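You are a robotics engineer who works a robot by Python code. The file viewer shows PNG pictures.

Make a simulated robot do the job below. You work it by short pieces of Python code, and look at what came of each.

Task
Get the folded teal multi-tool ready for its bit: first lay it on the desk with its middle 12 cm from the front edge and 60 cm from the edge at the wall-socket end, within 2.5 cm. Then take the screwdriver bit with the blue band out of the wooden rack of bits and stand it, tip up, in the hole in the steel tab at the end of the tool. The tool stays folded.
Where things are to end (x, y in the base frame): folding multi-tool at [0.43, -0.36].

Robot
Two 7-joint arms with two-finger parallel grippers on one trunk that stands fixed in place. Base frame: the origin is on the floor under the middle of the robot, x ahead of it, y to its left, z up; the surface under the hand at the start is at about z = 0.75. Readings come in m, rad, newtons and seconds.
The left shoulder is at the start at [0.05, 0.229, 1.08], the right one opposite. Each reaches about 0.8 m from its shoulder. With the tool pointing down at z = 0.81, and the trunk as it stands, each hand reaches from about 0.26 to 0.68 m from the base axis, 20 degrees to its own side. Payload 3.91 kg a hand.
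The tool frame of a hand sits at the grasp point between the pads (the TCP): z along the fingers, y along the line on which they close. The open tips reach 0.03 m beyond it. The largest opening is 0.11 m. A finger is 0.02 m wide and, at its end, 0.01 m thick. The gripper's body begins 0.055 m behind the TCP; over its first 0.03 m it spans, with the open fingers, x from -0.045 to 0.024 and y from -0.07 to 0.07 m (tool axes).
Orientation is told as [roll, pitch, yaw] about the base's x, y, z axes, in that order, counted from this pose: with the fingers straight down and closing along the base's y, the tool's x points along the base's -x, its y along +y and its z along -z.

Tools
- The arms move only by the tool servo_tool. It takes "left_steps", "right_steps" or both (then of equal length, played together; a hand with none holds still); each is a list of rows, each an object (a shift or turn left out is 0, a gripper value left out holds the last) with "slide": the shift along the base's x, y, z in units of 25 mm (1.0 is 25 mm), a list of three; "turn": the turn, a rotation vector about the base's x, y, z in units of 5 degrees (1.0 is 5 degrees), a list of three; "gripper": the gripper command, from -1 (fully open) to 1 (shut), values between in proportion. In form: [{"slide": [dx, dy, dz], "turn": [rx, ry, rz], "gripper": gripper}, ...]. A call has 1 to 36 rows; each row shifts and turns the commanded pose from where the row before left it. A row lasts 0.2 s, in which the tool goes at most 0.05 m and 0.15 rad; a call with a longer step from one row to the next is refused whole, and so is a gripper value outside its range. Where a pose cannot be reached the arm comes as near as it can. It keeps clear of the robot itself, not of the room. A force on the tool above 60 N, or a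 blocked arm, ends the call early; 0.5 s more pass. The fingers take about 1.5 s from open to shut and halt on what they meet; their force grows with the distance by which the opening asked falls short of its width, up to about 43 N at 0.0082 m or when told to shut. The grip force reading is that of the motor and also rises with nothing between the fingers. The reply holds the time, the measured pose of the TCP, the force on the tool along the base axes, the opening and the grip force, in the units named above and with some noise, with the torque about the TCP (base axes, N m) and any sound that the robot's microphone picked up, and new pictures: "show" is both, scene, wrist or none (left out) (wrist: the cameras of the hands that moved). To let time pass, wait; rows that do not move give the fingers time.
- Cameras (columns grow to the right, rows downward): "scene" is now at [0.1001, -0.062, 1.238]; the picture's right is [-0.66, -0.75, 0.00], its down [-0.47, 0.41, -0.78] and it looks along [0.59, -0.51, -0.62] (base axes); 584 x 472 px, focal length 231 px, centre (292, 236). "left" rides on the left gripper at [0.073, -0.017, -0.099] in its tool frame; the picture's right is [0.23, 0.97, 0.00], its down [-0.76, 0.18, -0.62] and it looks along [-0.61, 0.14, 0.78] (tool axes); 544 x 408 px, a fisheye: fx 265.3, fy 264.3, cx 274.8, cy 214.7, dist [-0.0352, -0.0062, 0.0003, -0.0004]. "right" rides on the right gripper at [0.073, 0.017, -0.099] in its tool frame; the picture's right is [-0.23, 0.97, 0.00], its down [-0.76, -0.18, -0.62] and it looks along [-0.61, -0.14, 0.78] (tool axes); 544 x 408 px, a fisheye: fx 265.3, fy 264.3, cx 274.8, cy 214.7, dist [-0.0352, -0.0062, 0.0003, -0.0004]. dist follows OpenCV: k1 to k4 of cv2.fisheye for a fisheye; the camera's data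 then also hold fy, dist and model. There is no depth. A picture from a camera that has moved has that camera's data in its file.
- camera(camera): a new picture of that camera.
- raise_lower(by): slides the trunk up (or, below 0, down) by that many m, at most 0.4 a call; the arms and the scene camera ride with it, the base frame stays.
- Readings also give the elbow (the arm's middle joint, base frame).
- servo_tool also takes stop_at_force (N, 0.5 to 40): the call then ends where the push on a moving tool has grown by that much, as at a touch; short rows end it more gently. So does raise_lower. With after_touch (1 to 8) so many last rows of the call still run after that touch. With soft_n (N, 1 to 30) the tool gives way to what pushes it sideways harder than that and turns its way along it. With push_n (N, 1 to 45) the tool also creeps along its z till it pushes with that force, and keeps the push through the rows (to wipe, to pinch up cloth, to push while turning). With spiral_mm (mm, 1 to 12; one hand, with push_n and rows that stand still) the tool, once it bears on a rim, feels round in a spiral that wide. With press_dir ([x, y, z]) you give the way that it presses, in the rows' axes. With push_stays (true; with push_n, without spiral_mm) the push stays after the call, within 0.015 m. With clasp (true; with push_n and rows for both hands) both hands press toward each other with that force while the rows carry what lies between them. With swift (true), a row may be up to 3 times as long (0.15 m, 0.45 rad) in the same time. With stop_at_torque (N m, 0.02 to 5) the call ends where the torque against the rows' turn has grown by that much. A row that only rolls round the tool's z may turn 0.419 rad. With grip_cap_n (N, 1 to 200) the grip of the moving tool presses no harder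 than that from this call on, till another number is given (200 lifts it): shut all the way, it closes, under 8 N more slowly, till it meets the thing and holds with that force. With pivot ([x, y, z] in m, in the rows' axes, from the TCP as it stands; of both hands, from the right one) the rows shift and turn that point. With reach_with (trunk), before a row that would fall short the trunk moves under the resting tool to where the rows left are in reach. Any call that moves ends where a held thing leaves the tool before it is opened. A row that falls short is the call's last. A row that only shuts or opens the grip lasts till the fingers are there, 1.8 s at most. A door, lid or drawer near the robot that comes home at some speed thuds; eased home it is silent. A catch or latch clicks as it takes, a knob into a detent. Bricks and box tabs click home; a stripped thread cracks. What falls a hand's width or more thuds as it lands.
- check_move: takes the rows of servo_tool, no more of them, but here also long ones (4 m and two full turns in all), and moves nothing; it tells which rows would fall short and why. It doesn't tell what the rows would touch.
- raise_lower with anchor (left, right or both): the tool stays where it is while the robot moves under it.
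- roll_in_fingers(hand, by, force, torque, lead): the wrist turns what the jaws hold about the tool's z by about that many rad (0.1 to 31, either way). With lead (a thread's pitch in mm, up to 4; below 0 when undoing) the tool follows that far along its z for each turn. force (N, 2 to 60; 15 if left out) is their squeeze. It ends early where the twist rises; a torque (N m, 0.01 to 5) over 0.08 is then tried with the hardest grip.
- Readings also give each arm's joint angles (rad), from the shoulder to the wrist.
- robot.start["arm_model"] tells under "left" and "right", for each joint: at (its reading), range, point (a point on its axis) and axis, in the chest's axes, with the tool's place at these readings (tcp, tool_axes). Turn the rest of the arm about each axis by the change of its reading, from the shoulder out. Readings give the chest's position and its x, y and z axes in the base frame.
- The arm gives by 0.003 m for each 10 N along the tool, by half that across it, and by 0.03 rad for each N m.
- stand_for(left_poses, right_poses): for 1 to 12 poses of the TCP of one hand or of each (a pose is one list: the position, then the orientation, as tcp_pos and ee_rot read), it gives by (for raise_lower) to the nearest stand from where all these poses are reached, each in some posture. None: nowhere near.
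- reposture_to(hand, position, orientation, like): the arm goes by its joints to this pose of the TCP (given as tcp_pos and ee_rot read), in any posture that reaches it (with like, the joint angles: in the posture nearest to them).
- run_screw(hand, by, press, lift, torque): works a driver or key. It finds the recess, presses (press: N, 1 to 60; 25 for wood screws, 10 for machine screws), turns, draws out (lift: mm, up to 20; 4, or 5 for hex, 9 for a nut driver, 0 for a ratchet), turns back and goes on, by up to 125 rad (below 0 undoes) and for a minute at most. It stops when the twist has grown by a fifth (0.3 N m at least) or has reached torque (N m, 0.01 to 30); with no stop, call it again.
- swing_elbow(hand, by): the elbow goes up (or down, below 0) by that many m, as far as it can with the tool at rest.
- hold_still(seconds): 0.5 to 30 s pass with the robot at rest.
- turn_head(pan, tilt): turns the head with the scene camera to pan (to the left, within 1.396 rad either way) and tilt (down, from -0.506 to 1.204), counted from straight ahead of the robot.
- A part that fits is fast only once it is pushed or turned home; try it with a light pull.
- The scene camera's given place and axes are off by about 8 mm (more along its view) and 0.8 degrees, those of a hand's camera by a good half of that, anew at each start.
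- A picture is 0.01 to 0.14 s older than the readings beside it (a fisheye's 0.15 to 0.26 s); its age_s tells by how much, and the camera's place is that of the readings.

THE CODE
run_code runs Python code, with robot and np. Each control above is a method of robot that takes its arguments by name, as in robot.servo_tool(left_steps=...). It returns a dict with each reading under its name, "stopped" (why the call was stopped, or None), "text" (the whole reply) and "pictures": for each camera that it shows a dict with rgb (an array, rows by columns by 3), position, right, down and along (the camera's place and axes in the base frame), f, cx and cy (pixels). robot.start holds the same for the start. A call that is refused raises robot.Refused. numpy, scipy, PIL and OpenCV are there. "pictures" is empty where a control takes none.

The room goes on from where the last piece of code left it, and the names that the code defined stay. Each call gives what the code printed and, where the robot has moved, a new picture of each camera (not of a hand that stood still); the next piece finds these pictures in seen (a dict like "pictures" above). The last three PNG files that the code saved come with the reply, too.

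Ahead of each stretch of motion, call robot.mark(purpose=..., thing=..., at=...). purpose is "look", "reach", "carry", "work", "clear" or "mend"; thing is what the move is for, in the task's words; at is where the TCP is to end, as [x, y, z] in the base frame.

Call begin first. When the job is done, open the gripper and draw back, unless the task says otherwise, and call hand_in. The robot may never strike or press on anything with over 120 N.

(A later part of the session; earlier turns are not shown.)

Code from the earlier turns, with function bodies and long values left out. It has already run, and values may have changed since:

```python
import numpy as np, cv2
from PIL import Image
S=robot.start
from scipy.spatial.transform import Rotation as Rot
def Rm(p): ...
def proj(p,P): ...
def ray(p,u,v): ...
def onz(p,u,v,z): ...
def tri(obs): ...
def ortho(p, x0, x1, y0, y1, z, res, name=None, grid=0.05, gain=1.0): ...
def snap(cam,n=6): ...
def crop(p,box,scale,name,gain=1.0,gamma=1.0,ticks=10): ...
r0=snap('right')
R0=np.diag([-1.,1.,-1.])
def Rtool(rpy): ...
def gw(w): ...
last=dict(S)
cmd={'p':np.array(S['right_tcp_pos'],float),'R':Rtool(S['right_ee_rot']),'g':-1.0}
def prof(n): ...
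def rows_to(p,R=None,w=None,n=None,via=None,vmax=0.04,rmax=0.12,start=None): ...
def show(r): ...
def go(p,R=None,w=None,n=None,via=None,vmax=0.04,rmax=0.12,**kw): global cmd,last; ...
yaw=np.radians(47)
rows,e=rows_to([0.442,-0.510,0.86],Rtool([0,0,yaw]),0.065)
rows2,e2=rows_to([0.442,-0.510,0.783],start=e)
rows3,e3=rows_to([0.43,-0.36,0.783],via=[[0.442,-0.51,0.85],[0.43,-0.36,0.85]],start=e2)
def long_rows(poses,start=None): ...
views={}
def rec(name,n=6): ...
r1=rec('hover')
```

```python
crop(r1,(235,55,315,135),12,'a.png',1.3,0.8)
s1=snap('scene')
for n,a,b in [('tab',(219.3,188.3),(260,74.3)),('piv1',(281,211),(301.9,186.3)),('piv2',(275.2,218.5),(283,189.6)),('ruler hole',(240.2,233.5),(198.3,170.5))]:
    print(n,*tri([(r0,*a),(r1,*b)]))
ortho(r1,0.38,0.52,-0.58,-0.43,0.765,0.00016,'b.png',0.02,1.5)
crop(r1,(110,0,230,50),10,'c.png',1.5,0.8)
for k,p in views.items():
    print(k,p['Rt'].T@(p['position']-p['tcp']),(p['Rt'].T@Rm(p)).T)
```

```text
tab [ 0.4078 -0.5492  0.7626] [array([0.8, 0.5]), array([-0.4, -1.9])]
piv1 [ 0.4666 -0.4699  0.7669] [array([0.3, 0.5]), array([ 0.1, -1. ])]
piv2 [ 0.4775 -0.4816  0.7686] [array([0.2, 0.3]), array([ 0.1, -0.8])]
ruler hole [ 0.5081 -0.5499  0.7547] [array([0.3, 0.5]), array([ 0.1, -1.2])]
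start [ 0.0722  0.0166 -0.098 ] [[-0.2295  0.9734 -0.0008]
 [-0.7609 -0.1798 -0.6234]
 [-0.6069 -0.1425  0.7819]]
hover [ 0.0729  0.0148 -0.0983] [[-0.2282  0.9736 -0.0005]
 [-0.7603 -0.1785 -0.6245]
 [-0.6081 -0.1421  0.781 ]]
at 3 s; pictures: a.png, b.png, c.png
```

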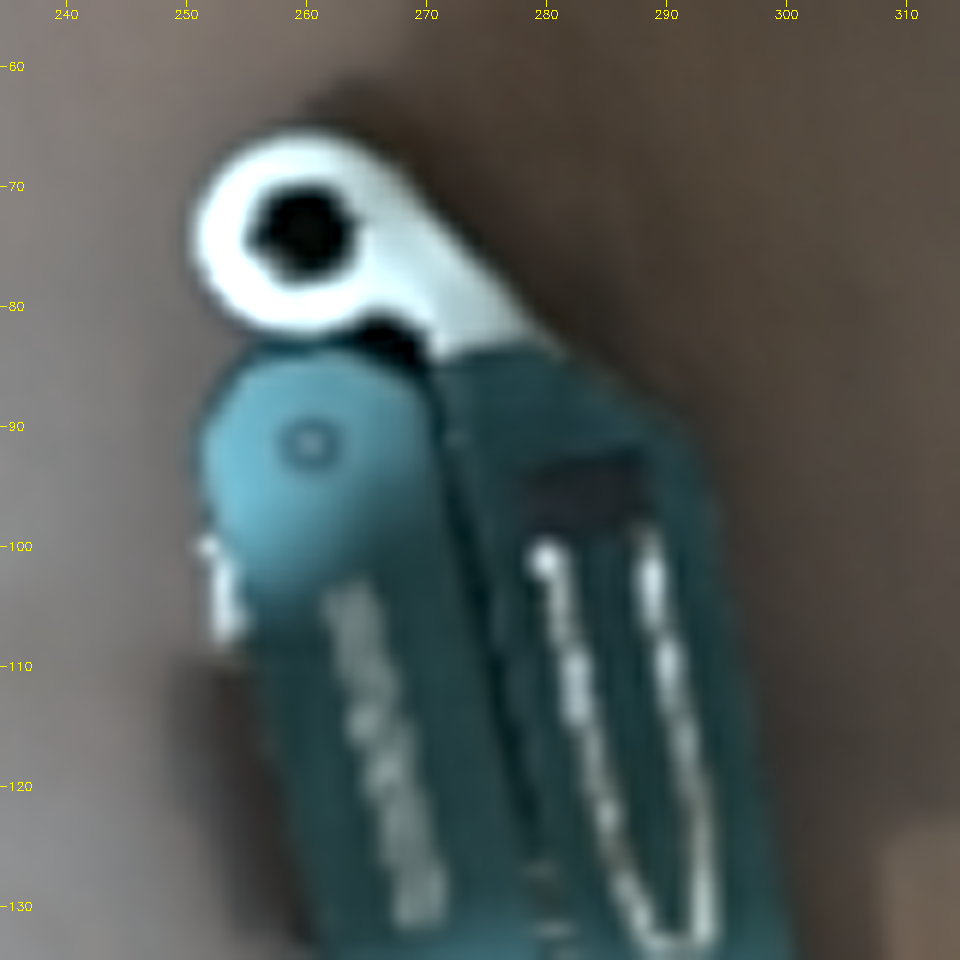

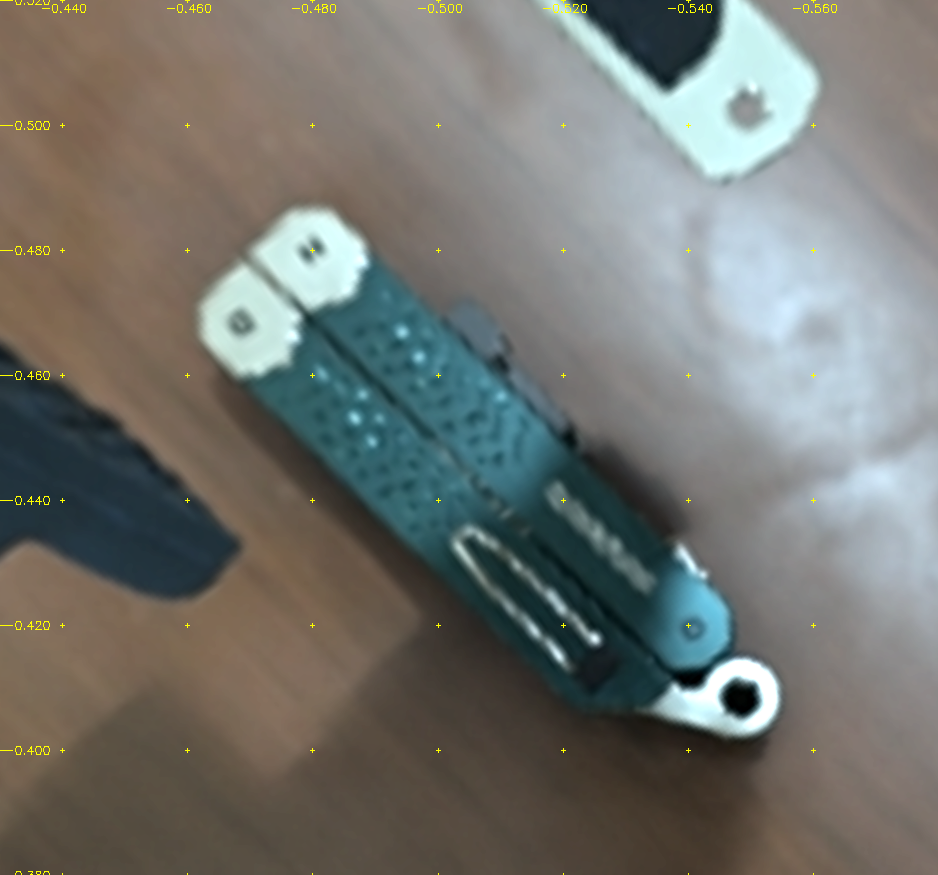

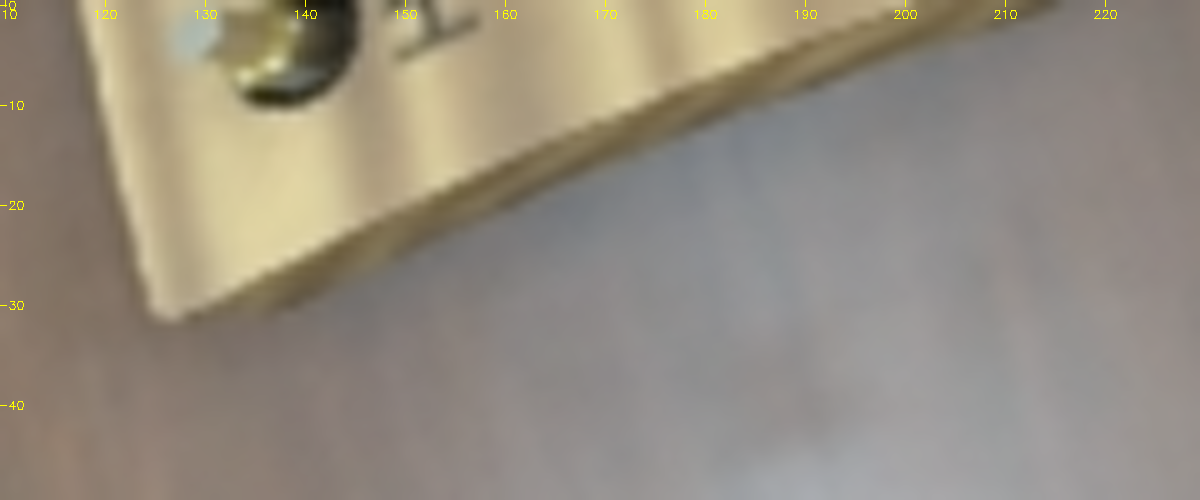

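```python
for i in range(4):
    q=robot.camera(camera='right'); p=q['pictures']['right']; print(p['position'],p['right'],p['along'],p['age_s'])
print(q.keys())
def intool(p,u,v,z):
    d=p['Rt'].T@ray(p,u,v); o=p['Rt'].T@(p['position']-p['tcp']); return o+d*(z-o[2])/d[2]
for a in [(211,180),(221,205),(328.5,155)]: print(intool(r1,*a,0.03))
A=crop(r1,(170,165,240,235),8,None,2.5,0.8); B=crop(r1,(315,140,385,210),8,None,2.5,0.8)
C=crop(r0,(135,175,205,245),8,None,2.5,0.8); D=crop(r0,(355,135,425,205),8,None,2.5,0.8)
Image.fromarray(np.vstack([np.hstack([A,B]),np.hstack([C,D])])).save('a.png')
```

```text
[ 0.3818 -0.5542  0.9539] [-0.5553  0.8316  0.002 ] [ 0.5169  0.3471 -0.7825] 0.182
[ 0.3818 -0.5542  0.9539] [-0.5553  0.8316  0.002 ] [ 0.5169  0.3471 -0.7825] 0.182
[ 0.3818 -0.5542  0.9539] [-0.5553  0.8316  0.002 ] [ 0.5169  0.3471 -0.7825] 0.182
[ 0.3818 -0.5542  0.9539] [-0.5553  0.8316  0.002 ] [ 0.5169  0.3471 -0.7825] 0.182
dict_keys(['stopped', 'text', 'taken', 'pictures'])
[ 0.0063 -0.0384  0.03  ]
[-0.0121 -0.0388  0.03  ]
[0.0067 0.0292 0.03  ]
at 3 s; pictures: a.png
```

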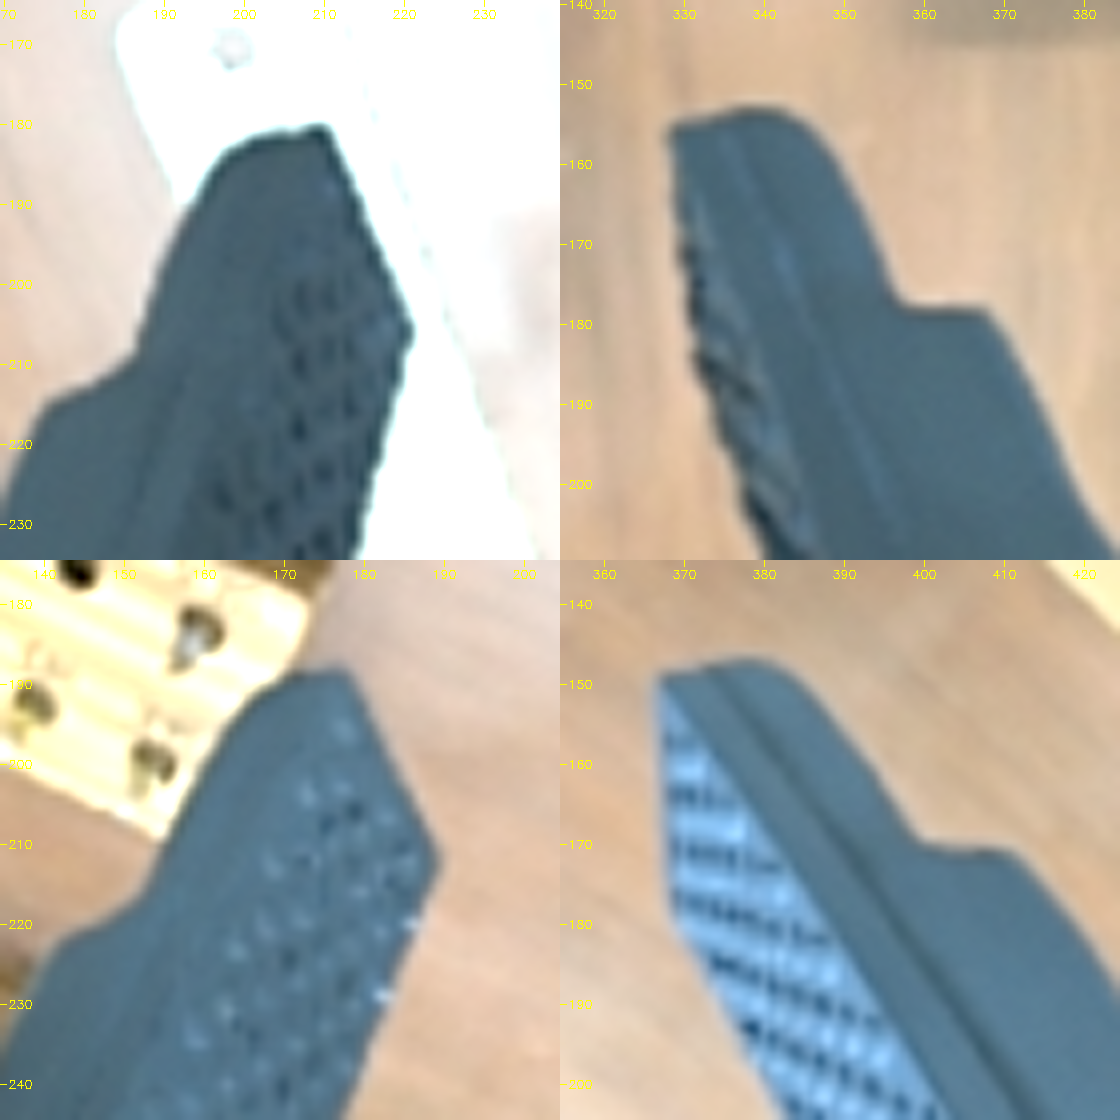

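```python
from scipy.optimize import least_squares
a_=np.radians(13.22)
tN=np.array([0.075*np.cos(a_),0.075*np.sin(a_),-0.099])
b_=np.arctan2(0.624,0.7815)
rN=np.array([-np.sin(a_),np.cos(a_),0]); aN=np.array([-np.cos(a_)*np.sin(b_),-np.sin(a_)*np.sin(b_),np.cos(b_)]); RN=np.stack([rN,np.cross(aN,rN),aN],1)
print(tN,RN.T)
def toolpose(p):
    Rc=Rm(p); U,_,Vt=np.linalg.svd(Rc); Rc=U@Vt
    Rt=Rc@RN.T; return p['position']-Rt@tN,Rt
for k,p in views.items():
    t,Rt=toolpose(p); print(k,t,Rot.from_matrix(Rt@R0.T).as_euler('xyz'),p['tcp'],p['cmd']['p'])
t,Rt=toolpose(seen['right']); print('seen',t,Rot.from_matrix(Rt@R0.T).as_euler('xyz'))
AM=S['arm_model']['right']
def fk(q,chest=np.array([0,0,1.08])):
    T=np.eye(4)
    for i in range(7):
        Ri=Rot.from_rotvec(np.array(AM['axis'][i])/np.linalg.norm(AM['axis'][i])*(q[i]-AM['at'][i])).as_matrix(); pt=np.array(AM['point'][i])
        Ti=np.eye(4); Ti[:3,:3]=Ri; Ti[:3,3]=pt-Ri@pt; T=T@Ti
    return T[:3,:3]@AM['tcp']+T[:3,3]+chest, T[:3,:3]@np.array(AM['tool_axes']).T
t,Rt=fk(last['right_joint angles']); print('fk',t,Rot.from_matrix(Rt@R0.T).as_euler('xyz'))
```

```text
[ 0.073   0.0172 -0.099 ] [[-0.2287  0.9735  0.    ]
 [-0.7607 -0.1787 -0.624 ]
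 [-0.6074 -0.1427  0.7815]]
start [ 0.2952 -0.4405  0.9874] [0.0009 0.0005 0.0032] [ 0.2945 -0.44    0.9885] [ 0.2945 -0.44    0.9885]
hover [ 0.4439 -0.5125  0.8548] [0.0023 0.0012 0.8195] [ 0.4421 -0.5111  0.8554] [ 0.442 -0.51   0.855]
seen [ 0.4439 -0.5125  0.8548] [0.0023 0.0012 0.8195]
fk [ 0.4421 -0.5106  0.8545] [0.0029 0.0016 0.8193]
at 3 s; pictures: none, as the robot has not moved
```

```python
def bestpose(r):
    t1,R1=fk(r['right_joint angles']); t2=np.array(r['right_tcp_pos']); R2=Rtool(r['right_ee_rot'])
    return (t1+t2)/2, Rot.from_matrix([R1,R2]).mean().as_matrix()
views['start']['tcp'],views['start']['Rt']=bestpose(S)
views['hover']['tcp'],views['hover']['Rt']=bestpose(last)
def rec(name,n=6):
    p=snap('right',n); p['raw']={k:p[k] for k in ['position','right','down','along']}; p['tcp'],p['Rt']=bestpose(last); p['w']=last['right_gripper_width']; p['cmd']=dict(cmd); p['r']={k:v for k,v in last.items() if k!='pictures'}
    views[name]=p; apply(p); return p
mount={'t':tN.copy(),'R':RN.copy()}
def mkcam(t,R,base=r0):
    return {'position':t,'right':R[:,0],'down':R[:,1],'along':R[:,2],'f':base['f'],'fy':base['fy'],'cx':base['cx'],'cy':base['cy'],'dist':base['dist'],'model':'fisheye'}
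def apply(p):
    t=p.get('tcp2',p['tcp']); R=p.get('Rt2',p['Rt'])
    p.update(mkcam(t+R@mount['t'],R@mount['R']))
fing=[(0.110,-1,1,178,187.8),(0.110,-1,-1,189.6,212),(0.110,1,1,366.3,149),(0.110,1,-1,368,180),
      (0.065,-1,1,210.5,180),(0.065,-1,-1,221.3,206),(0.065,1,1,328,155.3)]
obs={'tab':{'start':(219.3,188.3),'hover':(259.8,73.8)},'piv1':{'start':(281,211),'hover':(301.9,186.3)},'piv2':{'start':(275.2,218.5),'hover':(283,189.6)},'ruler':{'start':(240.2,233.5),'hover':(198.3,170.5)}}
pts={}
def bundle(sp=0.0005,sr=0.0012,verbose=True,extra=None):
    names=list(obs); vn=sorted({v for o in obs.values() for v in o})
    for v in vn: apply(views[v])
    X0=[tri([(views[v],*uv) for v,uv in obs[n].items()])[0] if len(obs[n])>1 else pts[n] for n in names]
    x0=np.r_[np.zeros(6),0.009,0.03,0.0,np.zeros(6*len(vn)),np.ravel(X0)]
    def unpack(x):
        t=tN+x[:3]; R=Rot.from_rotvec(x[3:6]).as_matrix()@RN
        V={v:(views[v]['tcp']+x[9+6*i:12+6*i],Rot.from_rotvec(x[12+6*i:15+6*i]).as_matrix()@views[v]['Rt']) for i,v in enumerate(vn)}
        X=dict(zip(names,x[9+6*len(vn):].reshape(-1,3)))
        return t,R,V,X
    def res(x,lab=None):
        t,R,V,X=unpack(x); c=mkcam(t,R); out=[x[:3]/0.003,x[3:6]/0.006,[(x[7]-0.03)/0.0007,x[8]/0.0005]]
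        for w,sy,sx,u,v in fing:
            e=proj(c,[sx*x[6],sy*(w/2+x[8]),x[7]])-[u,v]; out.append(e/0.6)
            if lab is not None: lab.append(('f',w,sy,sx,np.round(e,1)))
        for i,v in enumerate(vn): out+= [x[9+6*i:12+6*i]/sp,x[12+6*i:15+6*i]/sr]
        for n in names:
            for v,uv in obs[n].items():
                e=proj(mkcam(V[v][0]+V[v][1]@t,V[v][1]@R),X[n])-uv; out.append(e/0.4)
                if lab is not None: lab.append((n,v,np.round(e,1)))
        if extra: out.append(extra(X,V,t,R))
        return np.concatenate([np.ravel(o) for o in out])
    s=least_squares(res,x0,x_scale=0.001); lab=[]; res(s.x,lab)
    t,R,V,X=unpack(s.x); mount['t']=t; mount['R']=R; pts.update(X)
    for v in vn: views[v]['tcp2'],views[v]['Rt2']=V[v]
    for p in views.values(): apply(p)
    sd=np.sqrt(np.diag(np.linalg.inv(s.jac.T@s.jac)))
    print('cost',s.cost,'mount',s.x[:9],'sd',sd[:9])
    if verbose:
        for l in lab:
            if np.abs(l[-1]).max()>0.6: print(l)
        for i,v in enumerate(vn): print(v,s.x[9+6*i:15+6*i])
    for i,n in enumerate(names): print(n,X[n],sd[9+6*len(vn)+3*i:12+6*len(vn)+3*i])
    return s
bundle()
im=ortho(r1,0.38,0.52,-0.58,-0.43,pts['piv1'][2],0.00016,'b.png',0.01,1.5)
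```

```text
cost 7.680885681132189 mount [ 0.0022  0.0025  0.0008  0.001   0.0047 -0.0043  0.0098  0.03    0.0008] sd [0.0008 0.0007 0.0012 0.0039 0.004  0.0028 0.0002 0.0007 0.0004]
('f', 0.11, -1, 1, array([-0.7, -0.1]))
('f', 0.11, 1, -1, array([ 0.2, -0.9]))
('f', 0.065, 1, 1, array([-0.8,  0.4]))
hover [ 0.0001  0.      0.0001  0.     -0.     -0.0001]
start [-0.0001 -0.     -0.0001 -0.      0.0002  0.    ]
tab [ 0.4031 -0.5474  0.7613] [0.0008 0.0007 0.0027]
piv1 [ 0.4622 -0.4674  0.7643] [0.0011 0.001  0.0024]
piv2 [ 0.4733 -0.4791  0.7657] [0.0012 0.0009 0.0025]
ruler [ 0.5056 -0.548   0.7505] [0.0024 0.0008 0.004 ]
at 3 s; pictures: b.png
```

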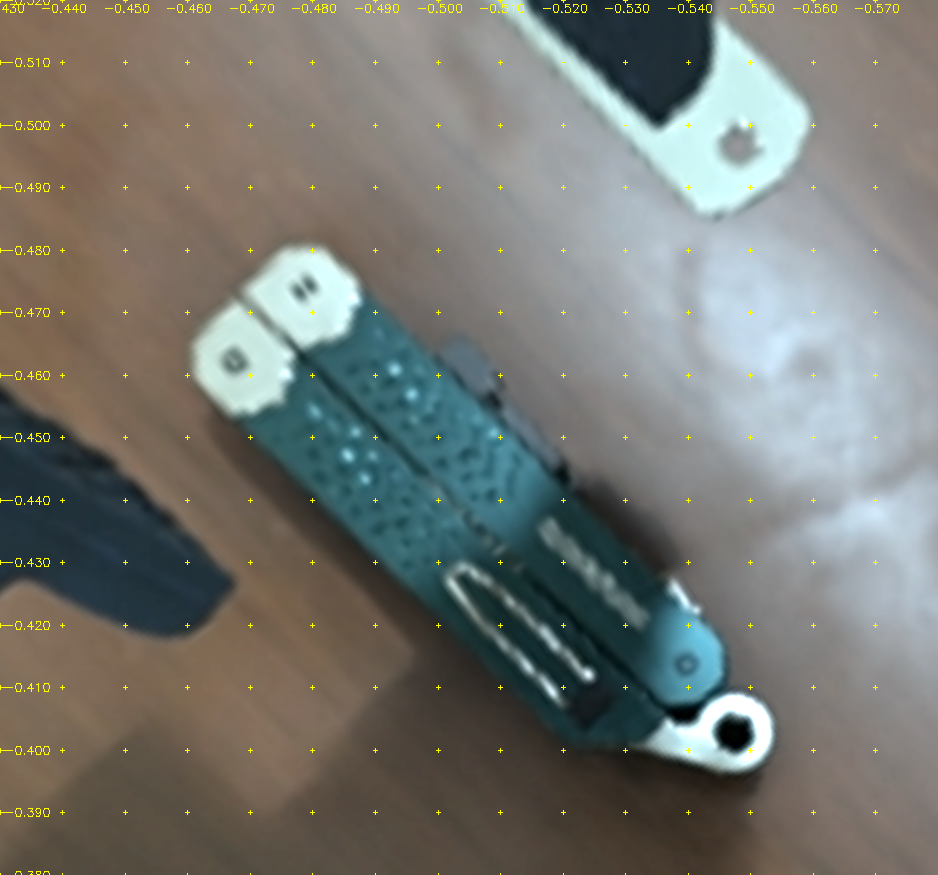

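```python
robot.mark(purpose='reach',thing='folding multi-tool',at=[0.4256,-0.5183,0.783])
go([0.4256,-0.5183,0.803],None,0.055,n=5,via=[[0.4256,-0.5183,0.83]])
r2=rec('low')
crop(r2,(220,70,340,190),8,'a.png',1.3,0.8)
ortho(r2,0.38,0.52,-0.58,-0.43,pts['piv1'][2],0.00016,'b.png',0.01,1.5)
for n in pts: print(n,proj(r2,pts[n]))
```

```text
{'time': 4.4, 'right_tcp_pos': [0.4244, -0.5195, 0.8007], 'right_ee_rot': [0.004, 0.005, 0.82], 'right_force': [0.5, -0.3, -1.1], 'right_moment': [0.01, -0.03, -0.02], 'right_gripper_width': 0.0555, 'right_grasp_force': 0.1, 'right_joint angles': [-1.0, 1.932, 0.483, 1.449, 1.864, -1.072, -0.764], 'chest position': [-0.0003, -0.0001, 1.0816], 'stopped': None}
tab [249.789  122.0369]
piv1 [302.2376 250.1413]
piv2 [280.2684 254.137 ]
ruler [182.7153 227.8254]
at 4 s; pictures: scene, right, a.png, b.png
```

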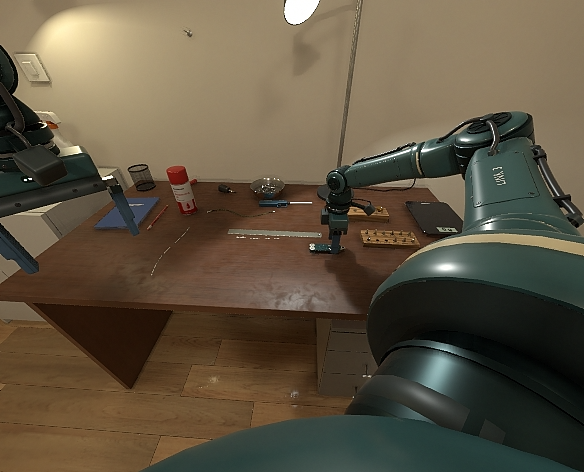

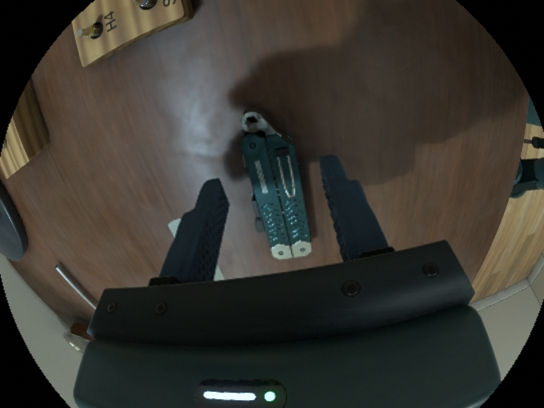

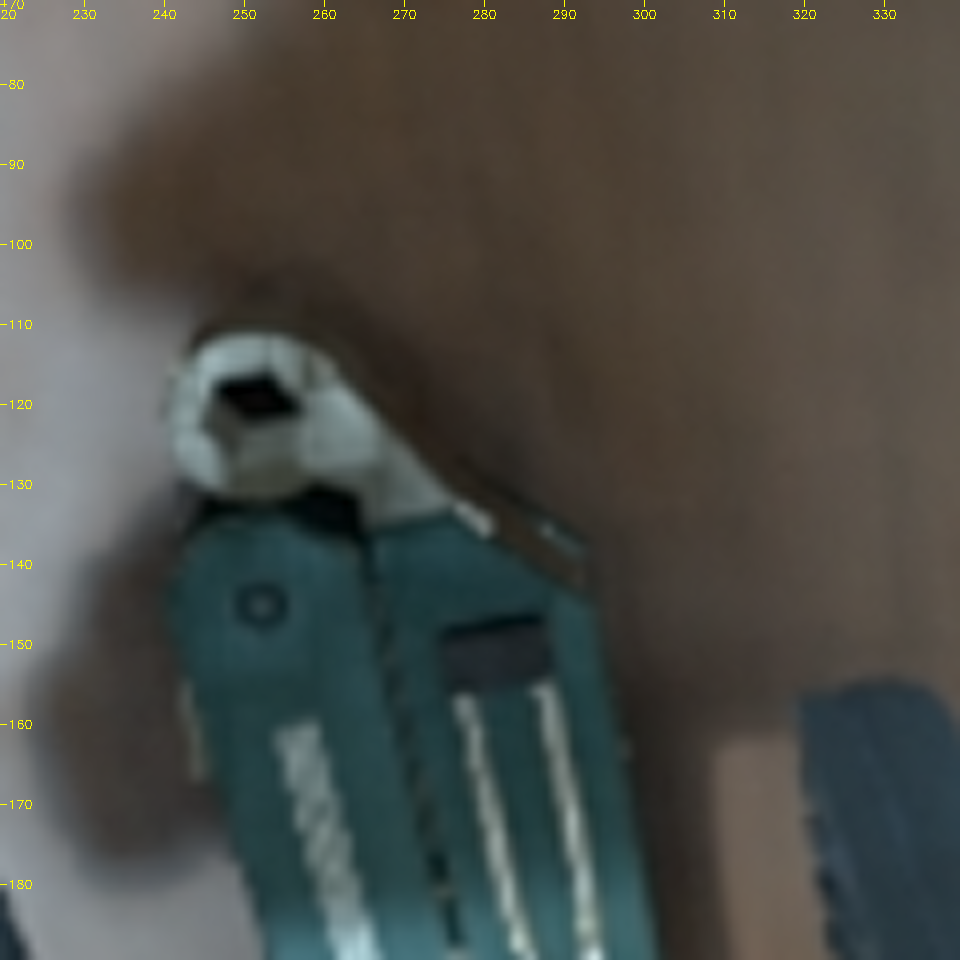

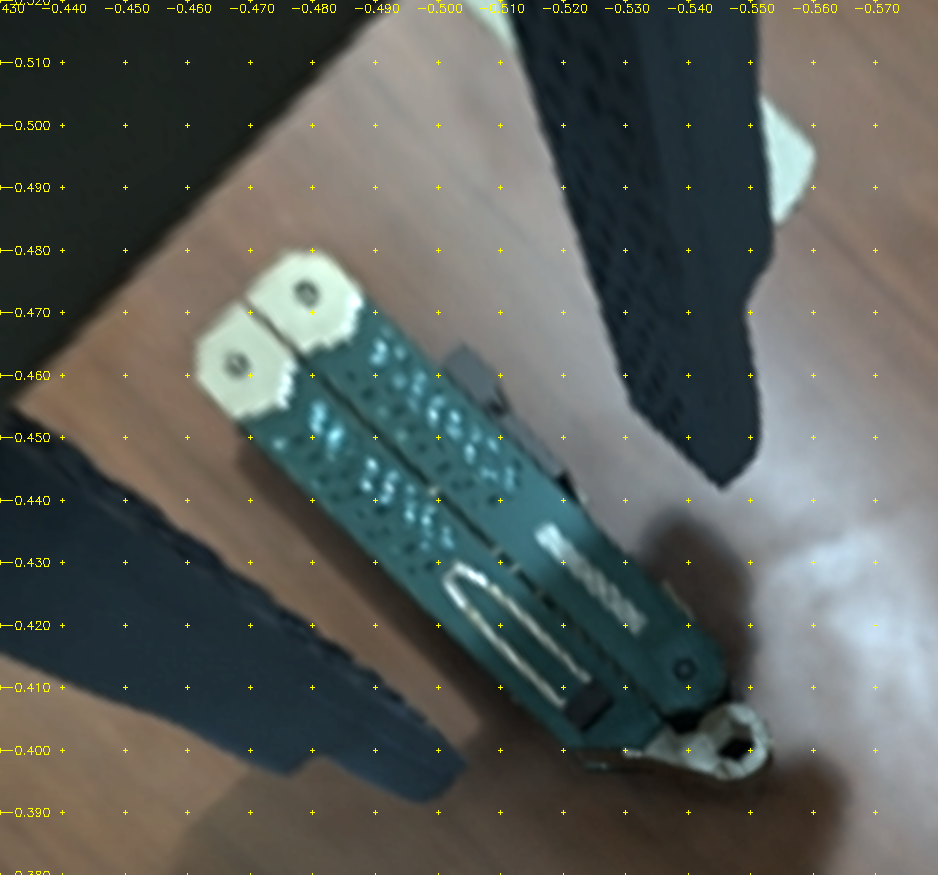

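```python
A=crop(r2,(265,235,320,265),12,None,1.0,1.0,5); B=crop(r2,(236,106,291,136),12,None,1.8,0.8,5)
Image.fromarray(np.vstack([A,B])).save('a.png')
crop(r2,(70,0,200,75),9,'b.png',1.6,0.8)
```

```text
at 4 s; pictures: a.png, b.png
```

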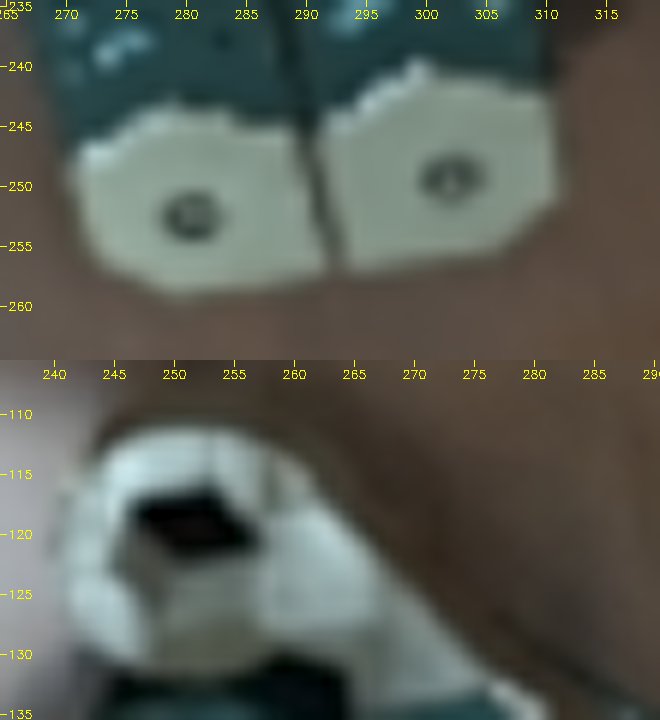

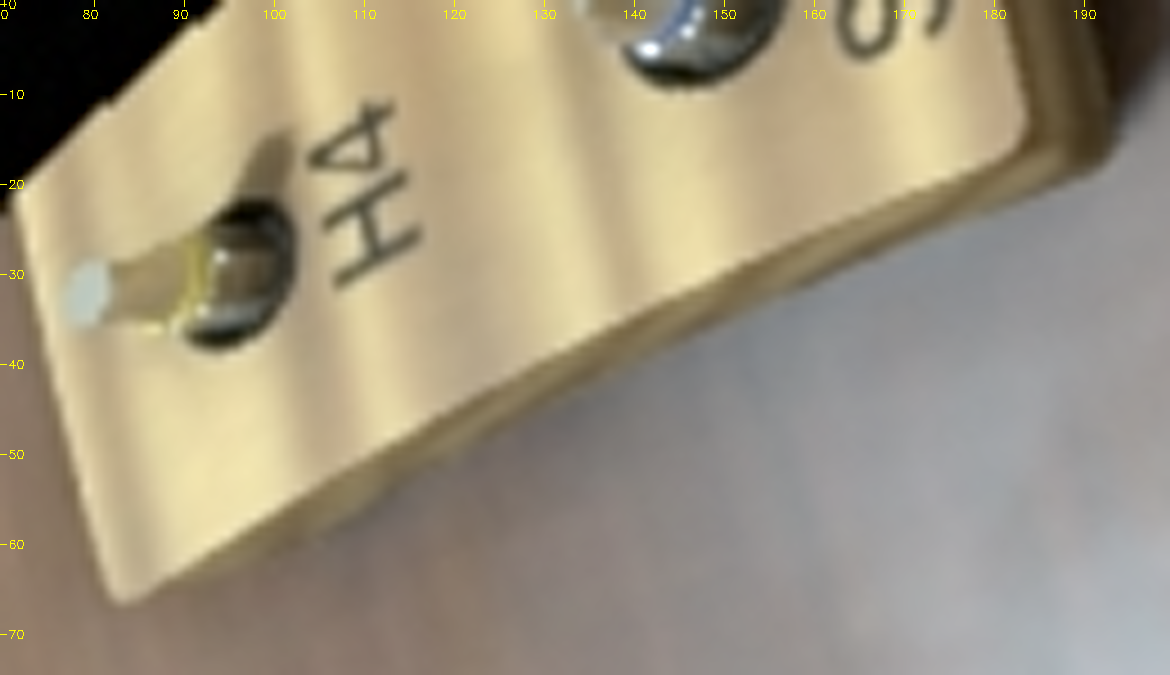

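```python
obs['piv1']['low']=(302,249.3); obs['piv2']['low']=(280.6,252.5); obs['tab']['low']=(251.2,121.7)
obs['screw']={'hover':(260.4,91.4),'low':(252.2,145.3)}
obs['rackBL']={'hover':(125.3,31.7),'low':(82.3,66.6)}
obs['rackFL']={'start':(173,179.6),'low':(184,15.5)}
s=bundle()
```

```text
cost 10.338513445891996 mount [ 0.0022  0.002   0.0003 -0.0021  0.0067 -0.0058  0.0098  0.03    0.0009] sd [0.0007 0.0006 0.0011 0.0031 0.0031 0.0026 0.0002 0.0007 0.0004]
('f', 0.11, 1, -1, array([ 0.1, -0.9]))
('f', 0.065, 1, 1, array([-0.7,  0.4]))
hover [ 0.0001  0.0001 -0.0001  0.     -0.     -0.0005]
low [ 0.     -0.0002  0.0002  0.     -0.0001  0.0004]
start [-0.0001  0.0001 -0.0002  0.0002  0.0003  0.0001]
tab [ 0.4031 -0.5472  0.7597] [0.0007 0.0005 0.0019]
piv1 [ 0.463  -0.4666  0.7624] [0.0009 0.0008 0.0016]
piv2 [ 0.4742 -0.4782  0.7631] [0.001  0.0007 0.0017]
ruler [ 0.5072 -0.5479  0.7473] [0.0019 0.0007 0.0029]
screw [ 0.4136 -0.5397  0.7632] [0.0009 0.0006 0.0024]
rackBL [ 0.4182 -0.6598  0.7629] [0.0011 0.0017 0.0027]
rackFL [ 0.368  -0.6089  0.765 ] [0.0008 0.001  0.0024]
at 4 s; pictures: none, as the robot has not moved
```

```python
rows,e=rows_to([0.4262,-0.5175,0.7835],None,0.045,n=4)
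rows+= [{'gripper':1.0}]
last=robot.servo_tool(right_steps=rows,grip_cap_n=30); e['g']=1.0; cmd=e; show(last)
r3=rec('grip')
crop(r3,(220,100,350,290),5,'a.png',1.5,0.8)
```

```text
{'time': 6.5, 'right_tcp_pos': [0.4267, -0.5179, 0.7825], 'right_ee_rot': [0.004, 0.005, 0.82], 'right_force': [0.3, -0.1, -0.5], 'right_moment': [0.0, -0.03, 0.03], 'right_gripper_width': 0.0291, 'right_grasp_force': 28.5, 'right_joint angles': [-1.011, 2.004, 0.384, 1.429, 1.951, -0.97, -0.787], 'chest position': [-0.0002, 0.0009, 1.0812], 'stopped': None}
at 7 s; pictures: scene, right, a.png
```

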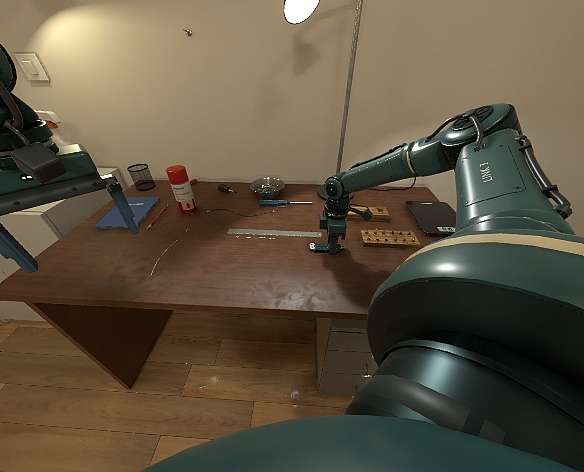

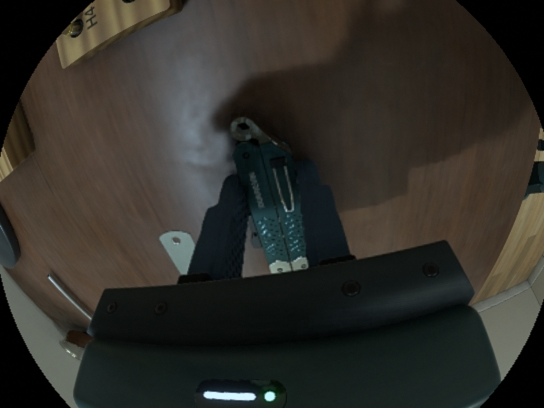

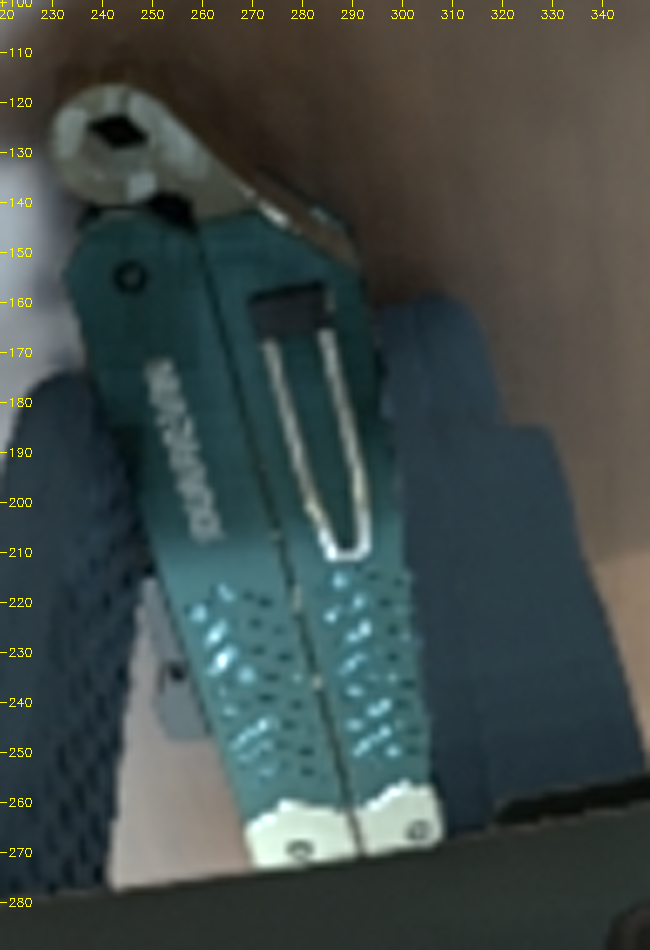

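```python
A=crop(r0,(0,60,60,290),4,None,1.5,0.8,20)
B=crop(r0,(200,0,544,300),3,None,1.5,0.8,20)
H=max(A.shape[0],B.shape[0]); pad=lambda a:np.pad(a,((0,H-a.shape[0]),(0,0),(0,0)))
Image.fromarray(np.hstack([pad(A),pad(B)])).save('a.png')
im=ortho(r0,0.0,0.7,-1.25,0.0,0.749,0.001,None,0.1,1.5)
def px(x,y): return (int((0.0-y)/0.001),int((0.7-x)/0.001))
t=np.array([np.cos(np.radians(45)),np.sin(np.radians(45))]); n=np.array([t[1],-t[0]]); T=np.array([0.43,-0.36])
for c,d in ((T-0.12*n,t),(T-0.6*t,n)):
    for s_ in np.arange(-1,1,0.03): cv2.circle(im,px(*(c+s_*d)),1,(255,0,0),-1)
cv2.circle(im,px(*T),25,(255,0,0),1)
Image.fromarray(im).save('b.png')
```

```text
at 7 s; pictures: a.png, b.png
```

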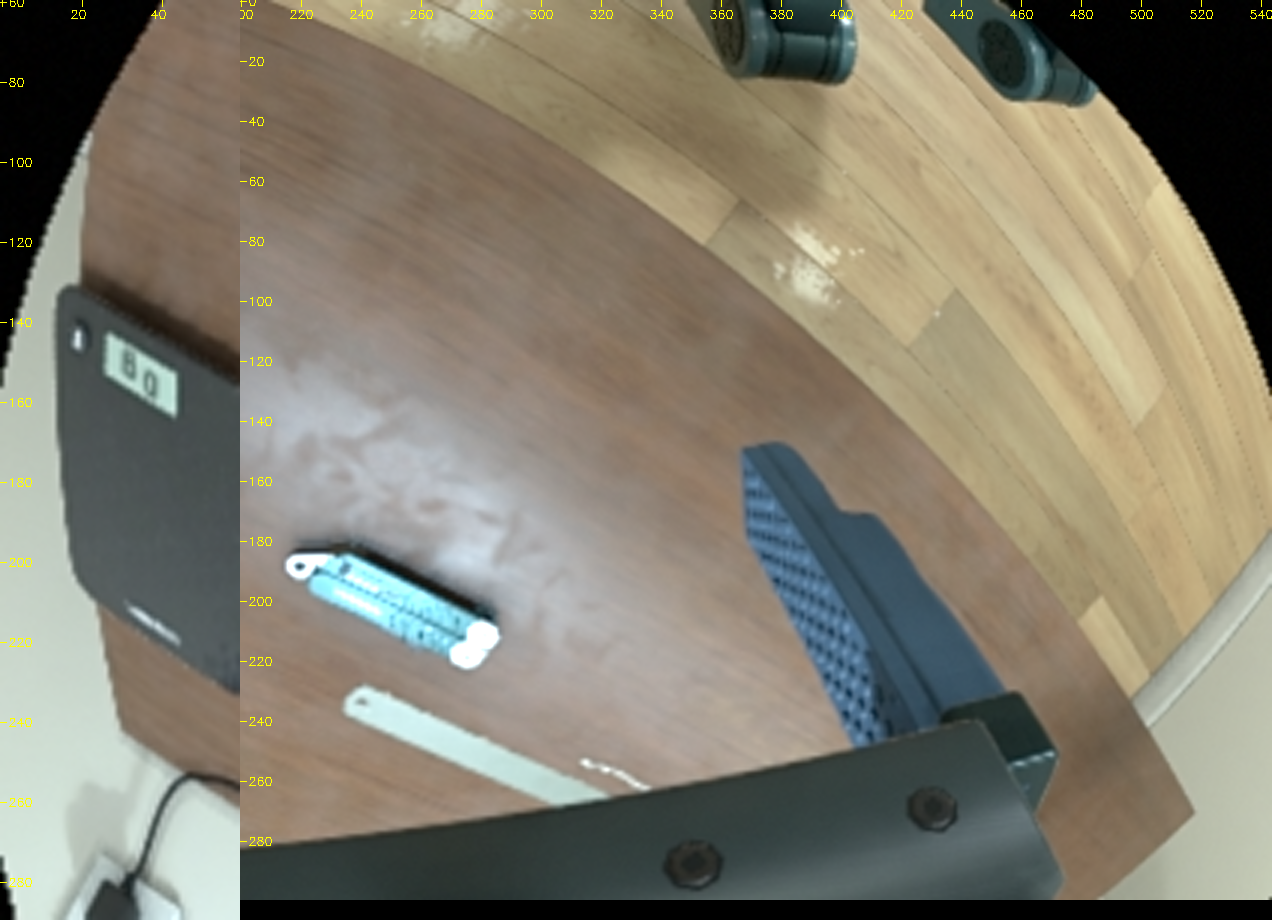

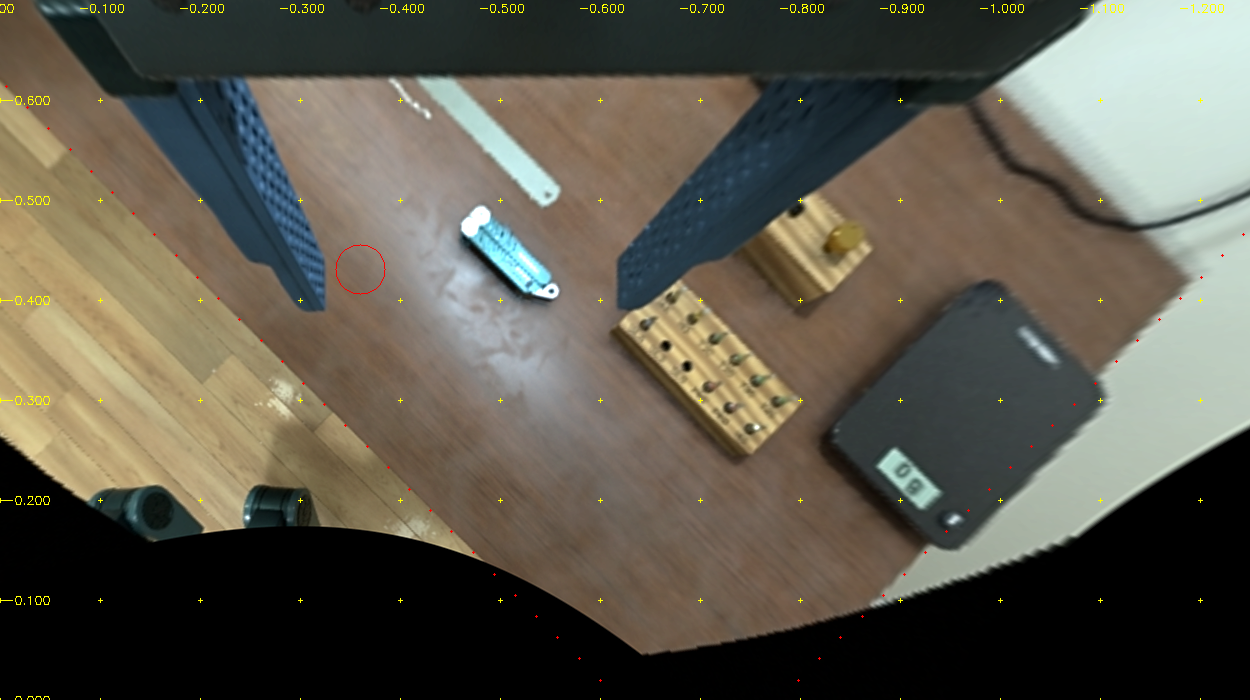

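```python
robot.mark(purpose='carry',thing='folding multi-tool',at=[0.417,-0.374,0.783])
c=cmd['p']
go([0.417,-0.374,0.790],None,None,n=12,via=[c+[0,0,0.055],[0.417,-0.374,0.84]])
r4=rec('carry')
crop(r4,(220,100,350,290),5,'a.png',1.5,0.8)
```

```text
{'time': 9.2, 'right_tcp_pos': [0.4171, -0.3753, 0.7869], 'right_ee_rot': [0.002, -0.002, 0.821], 'right_force': [-0.4, -0.5, -1.9], 'right_moment': [-0.05, 0.02, -0.02], 'right_gripper_width': 0.0287, 'right_grasp_force': 28.3, 'right_joint angles': [-0.969, 2.169, 0.386, 1.806, 1.803, -0.867, -0.271], 'chest position': [-0.0001, 0.0008, 1.0812], 'stopped': None}
at 9 s; pictures: scene, right, a.png
```

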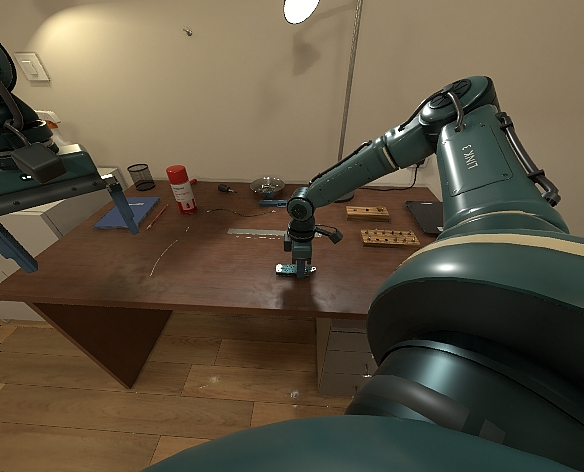

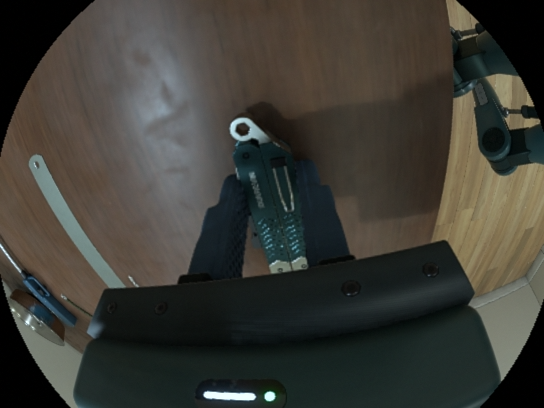

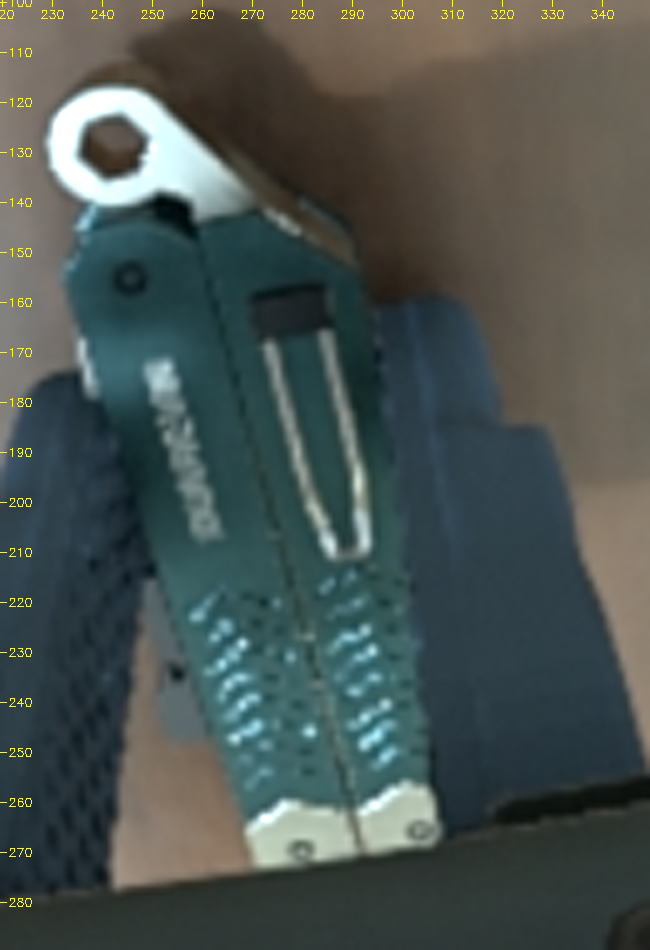

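```python
go([0.417,-0.374,0.782],None,None,n=4,stop_at_force=3)
print(last['text'])
r5=rec('set')
crop(r4,(222,108,266,148),20,'a.png',1.0,1.0,5)
```

```text
{'time': 10.8, 'right_tcp_pos': [0.4179, -0.3743, 0.7827], 'right_ee_rot': [0.002, -0.001, 0.821], 'right_force': [0.8, 1.0, 0.4], 'right_moment': [-0.04, 0.06, 0.03], 'right_gripper_width': 0.0287, 'right_grasp_force': 28.0, 'right_joint angles': [-0.984, 2.176, 0.387, 1.803, 1.799, -0.857, -0.267], 'chest position': [-0.0002, 0.0009, 1.0812], 'stopped': "stopped in row 4 (right hand): the force on the tool changed by as much as was asked; the commanded pose now lies on the row's line, as far along as the tool got"}
time: 10.8
left_tcp_pos: [0.4807, -0.0053, 1.0493]
left_ee_rot: [0.0, -0.001, 0.003]
left_force: [-0.5, -0.2, -0.2]
left_moment: [0.0, -0.03, 0.02]
left_gripper_width: 0.1103
left_grasp_force: 0.1
left_joint angles: [1.845, 0.145, -1.445, 1.265, -1.356, 1.805, -1.977]
left_elbow: [0.346, 0.2533, 1.1671]
right_tcp_pos: [0.4179, -0.3743, 0.7827]
right_ee_rot: [0.002, -0.001, 0.821]
right_force: [0.8, 1.0, 0.4]
right_moment: [-0.04, 0.06, 0.03]
right_gripper_width: 0.0287
right_grasp_force: 28.0
right_joint angles: [-0.984, 2.176, 0.387, 1.803, 1.799, -0.857, -0.267]
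right_elbow: [0.2132, -0.481, 1.1667]
right joints allow a turn about the tool's z of: [3.491, -2.793]
trunk travel left (down, up): [-0.3, 0.203]
chest position: [-0.0002, 0.0009, 1.0812]
chest axes: [[1.0, 0.0, 0.0], [0.0, 1.0, 0.0], [0.0, 0.0, 1.0]]
head pan, tilt: [-0.719, 0.675]
stopped in row 4 (right hand): the force on the tool changed by as much as was asked; the commanded pose now lies on the row's line, as far along as the tool got
at 11 s; pictures: scene, right, a.png
```

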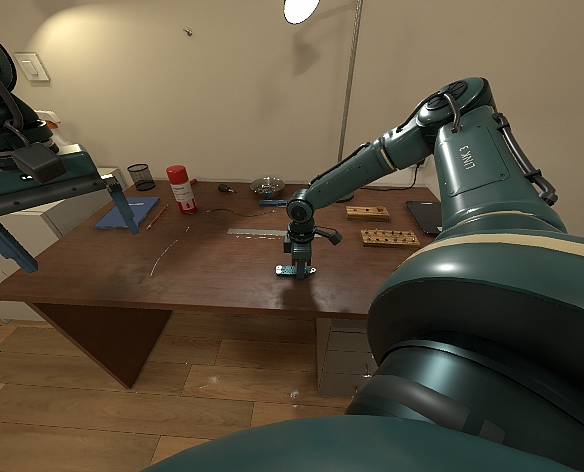

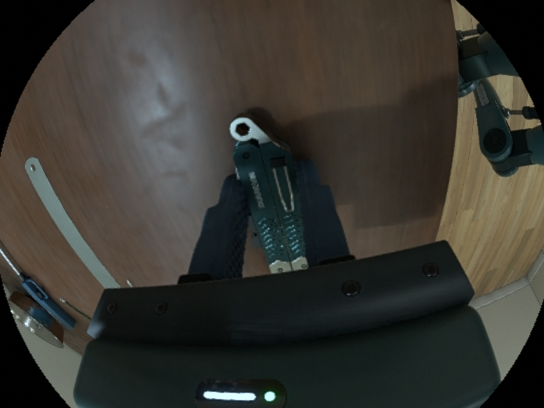

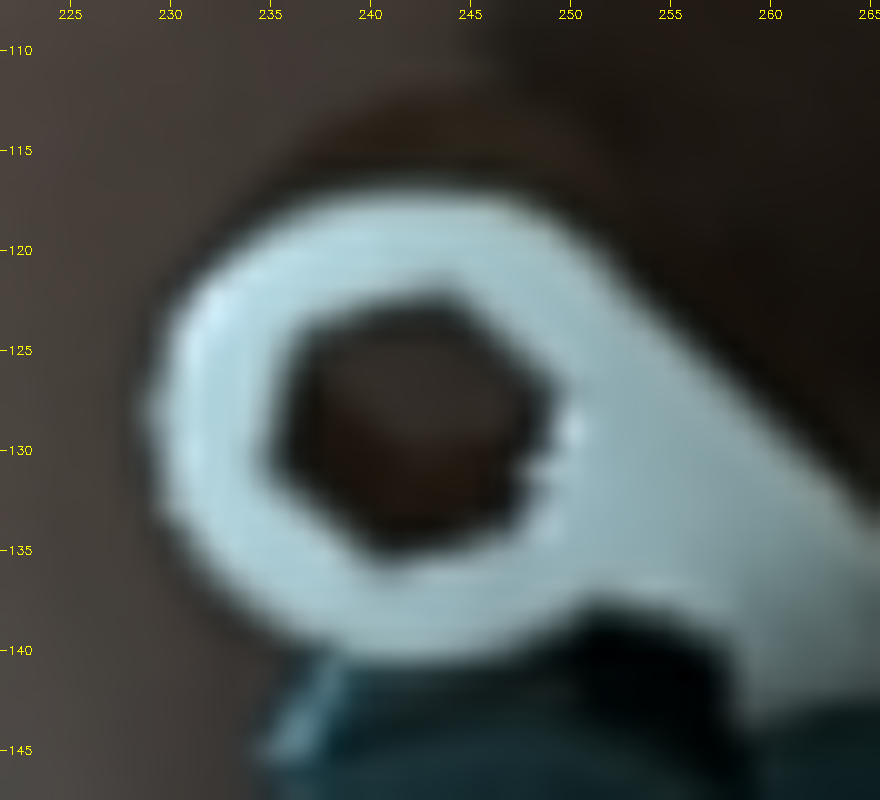

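```python
cmd['p']=np.array([0.417,-0.374,0.7826])
cs=np.array([onz(r5,*a,0.7597) for a in [(244,121.5),(250,127),(248,134.3),(240.7,136),(234.5,131),(236.2,123.6)]])
c=cs.mean(0); d=cs-c; print(c,np.degrees(np.arctan2(d[:,1],d[:,0]))%60,np.hypot(d[:,0],d[:,1])*1000)
print('bit hole',tri([(r0,159.3,183.5),(r2,148,0.5)]), onz(r0,159.3,183.5,0.764),onz(r2,148,0.5,0.764))
print('H4 tip',tri([(r0,150,205.6),(r1,129,3.3),(r2,79.4,32.1)]))
print('H4 hole',tri([(r0,153.6,200),(r1,138.6,2.3),(r2,95.7,30)]))
ortho(r0,0.33,0.43,-0.70,-0.59,0.764,0.00015,'a.png',0.01,1.5)
ortho(r5,c[0]-0.012,c[0]+0.012,c[1]-0.012,c[1]+0.012,0.7597,0.00003,'b.png',0.004,1.2)
```

```text
[ 0.3965 -0.4054  0.7597] [18.9059 17.398  16.6613 20.0142 18.25   17.9273] [3.9781 3.9129 3.9715 3.8493 3.9502 3.9995]
bit hole (array([ 0.3671, -0.6326,  0.7674]), [array([ 0.2, -0.1]), array([-0.5, -0.3])]) [ 0.3686 -0.6352  0.764 ] [ 0.3674 -0.634   0.764 ]
H4 tip (array([ 0.3937, -0.6599,  0.7798]), [array([ 0.1, -0.1]), array([-0.1, -0.3]), array([-0.3,  0.4])])
H4 hole (array([ 0.3924, -0.6583,  0.7671]), [array([-0.2, -0. ]), array([0.8, 0.8]), array([-0.9, -0.5])])
at 11 s; pictures: a.png, b.png
```

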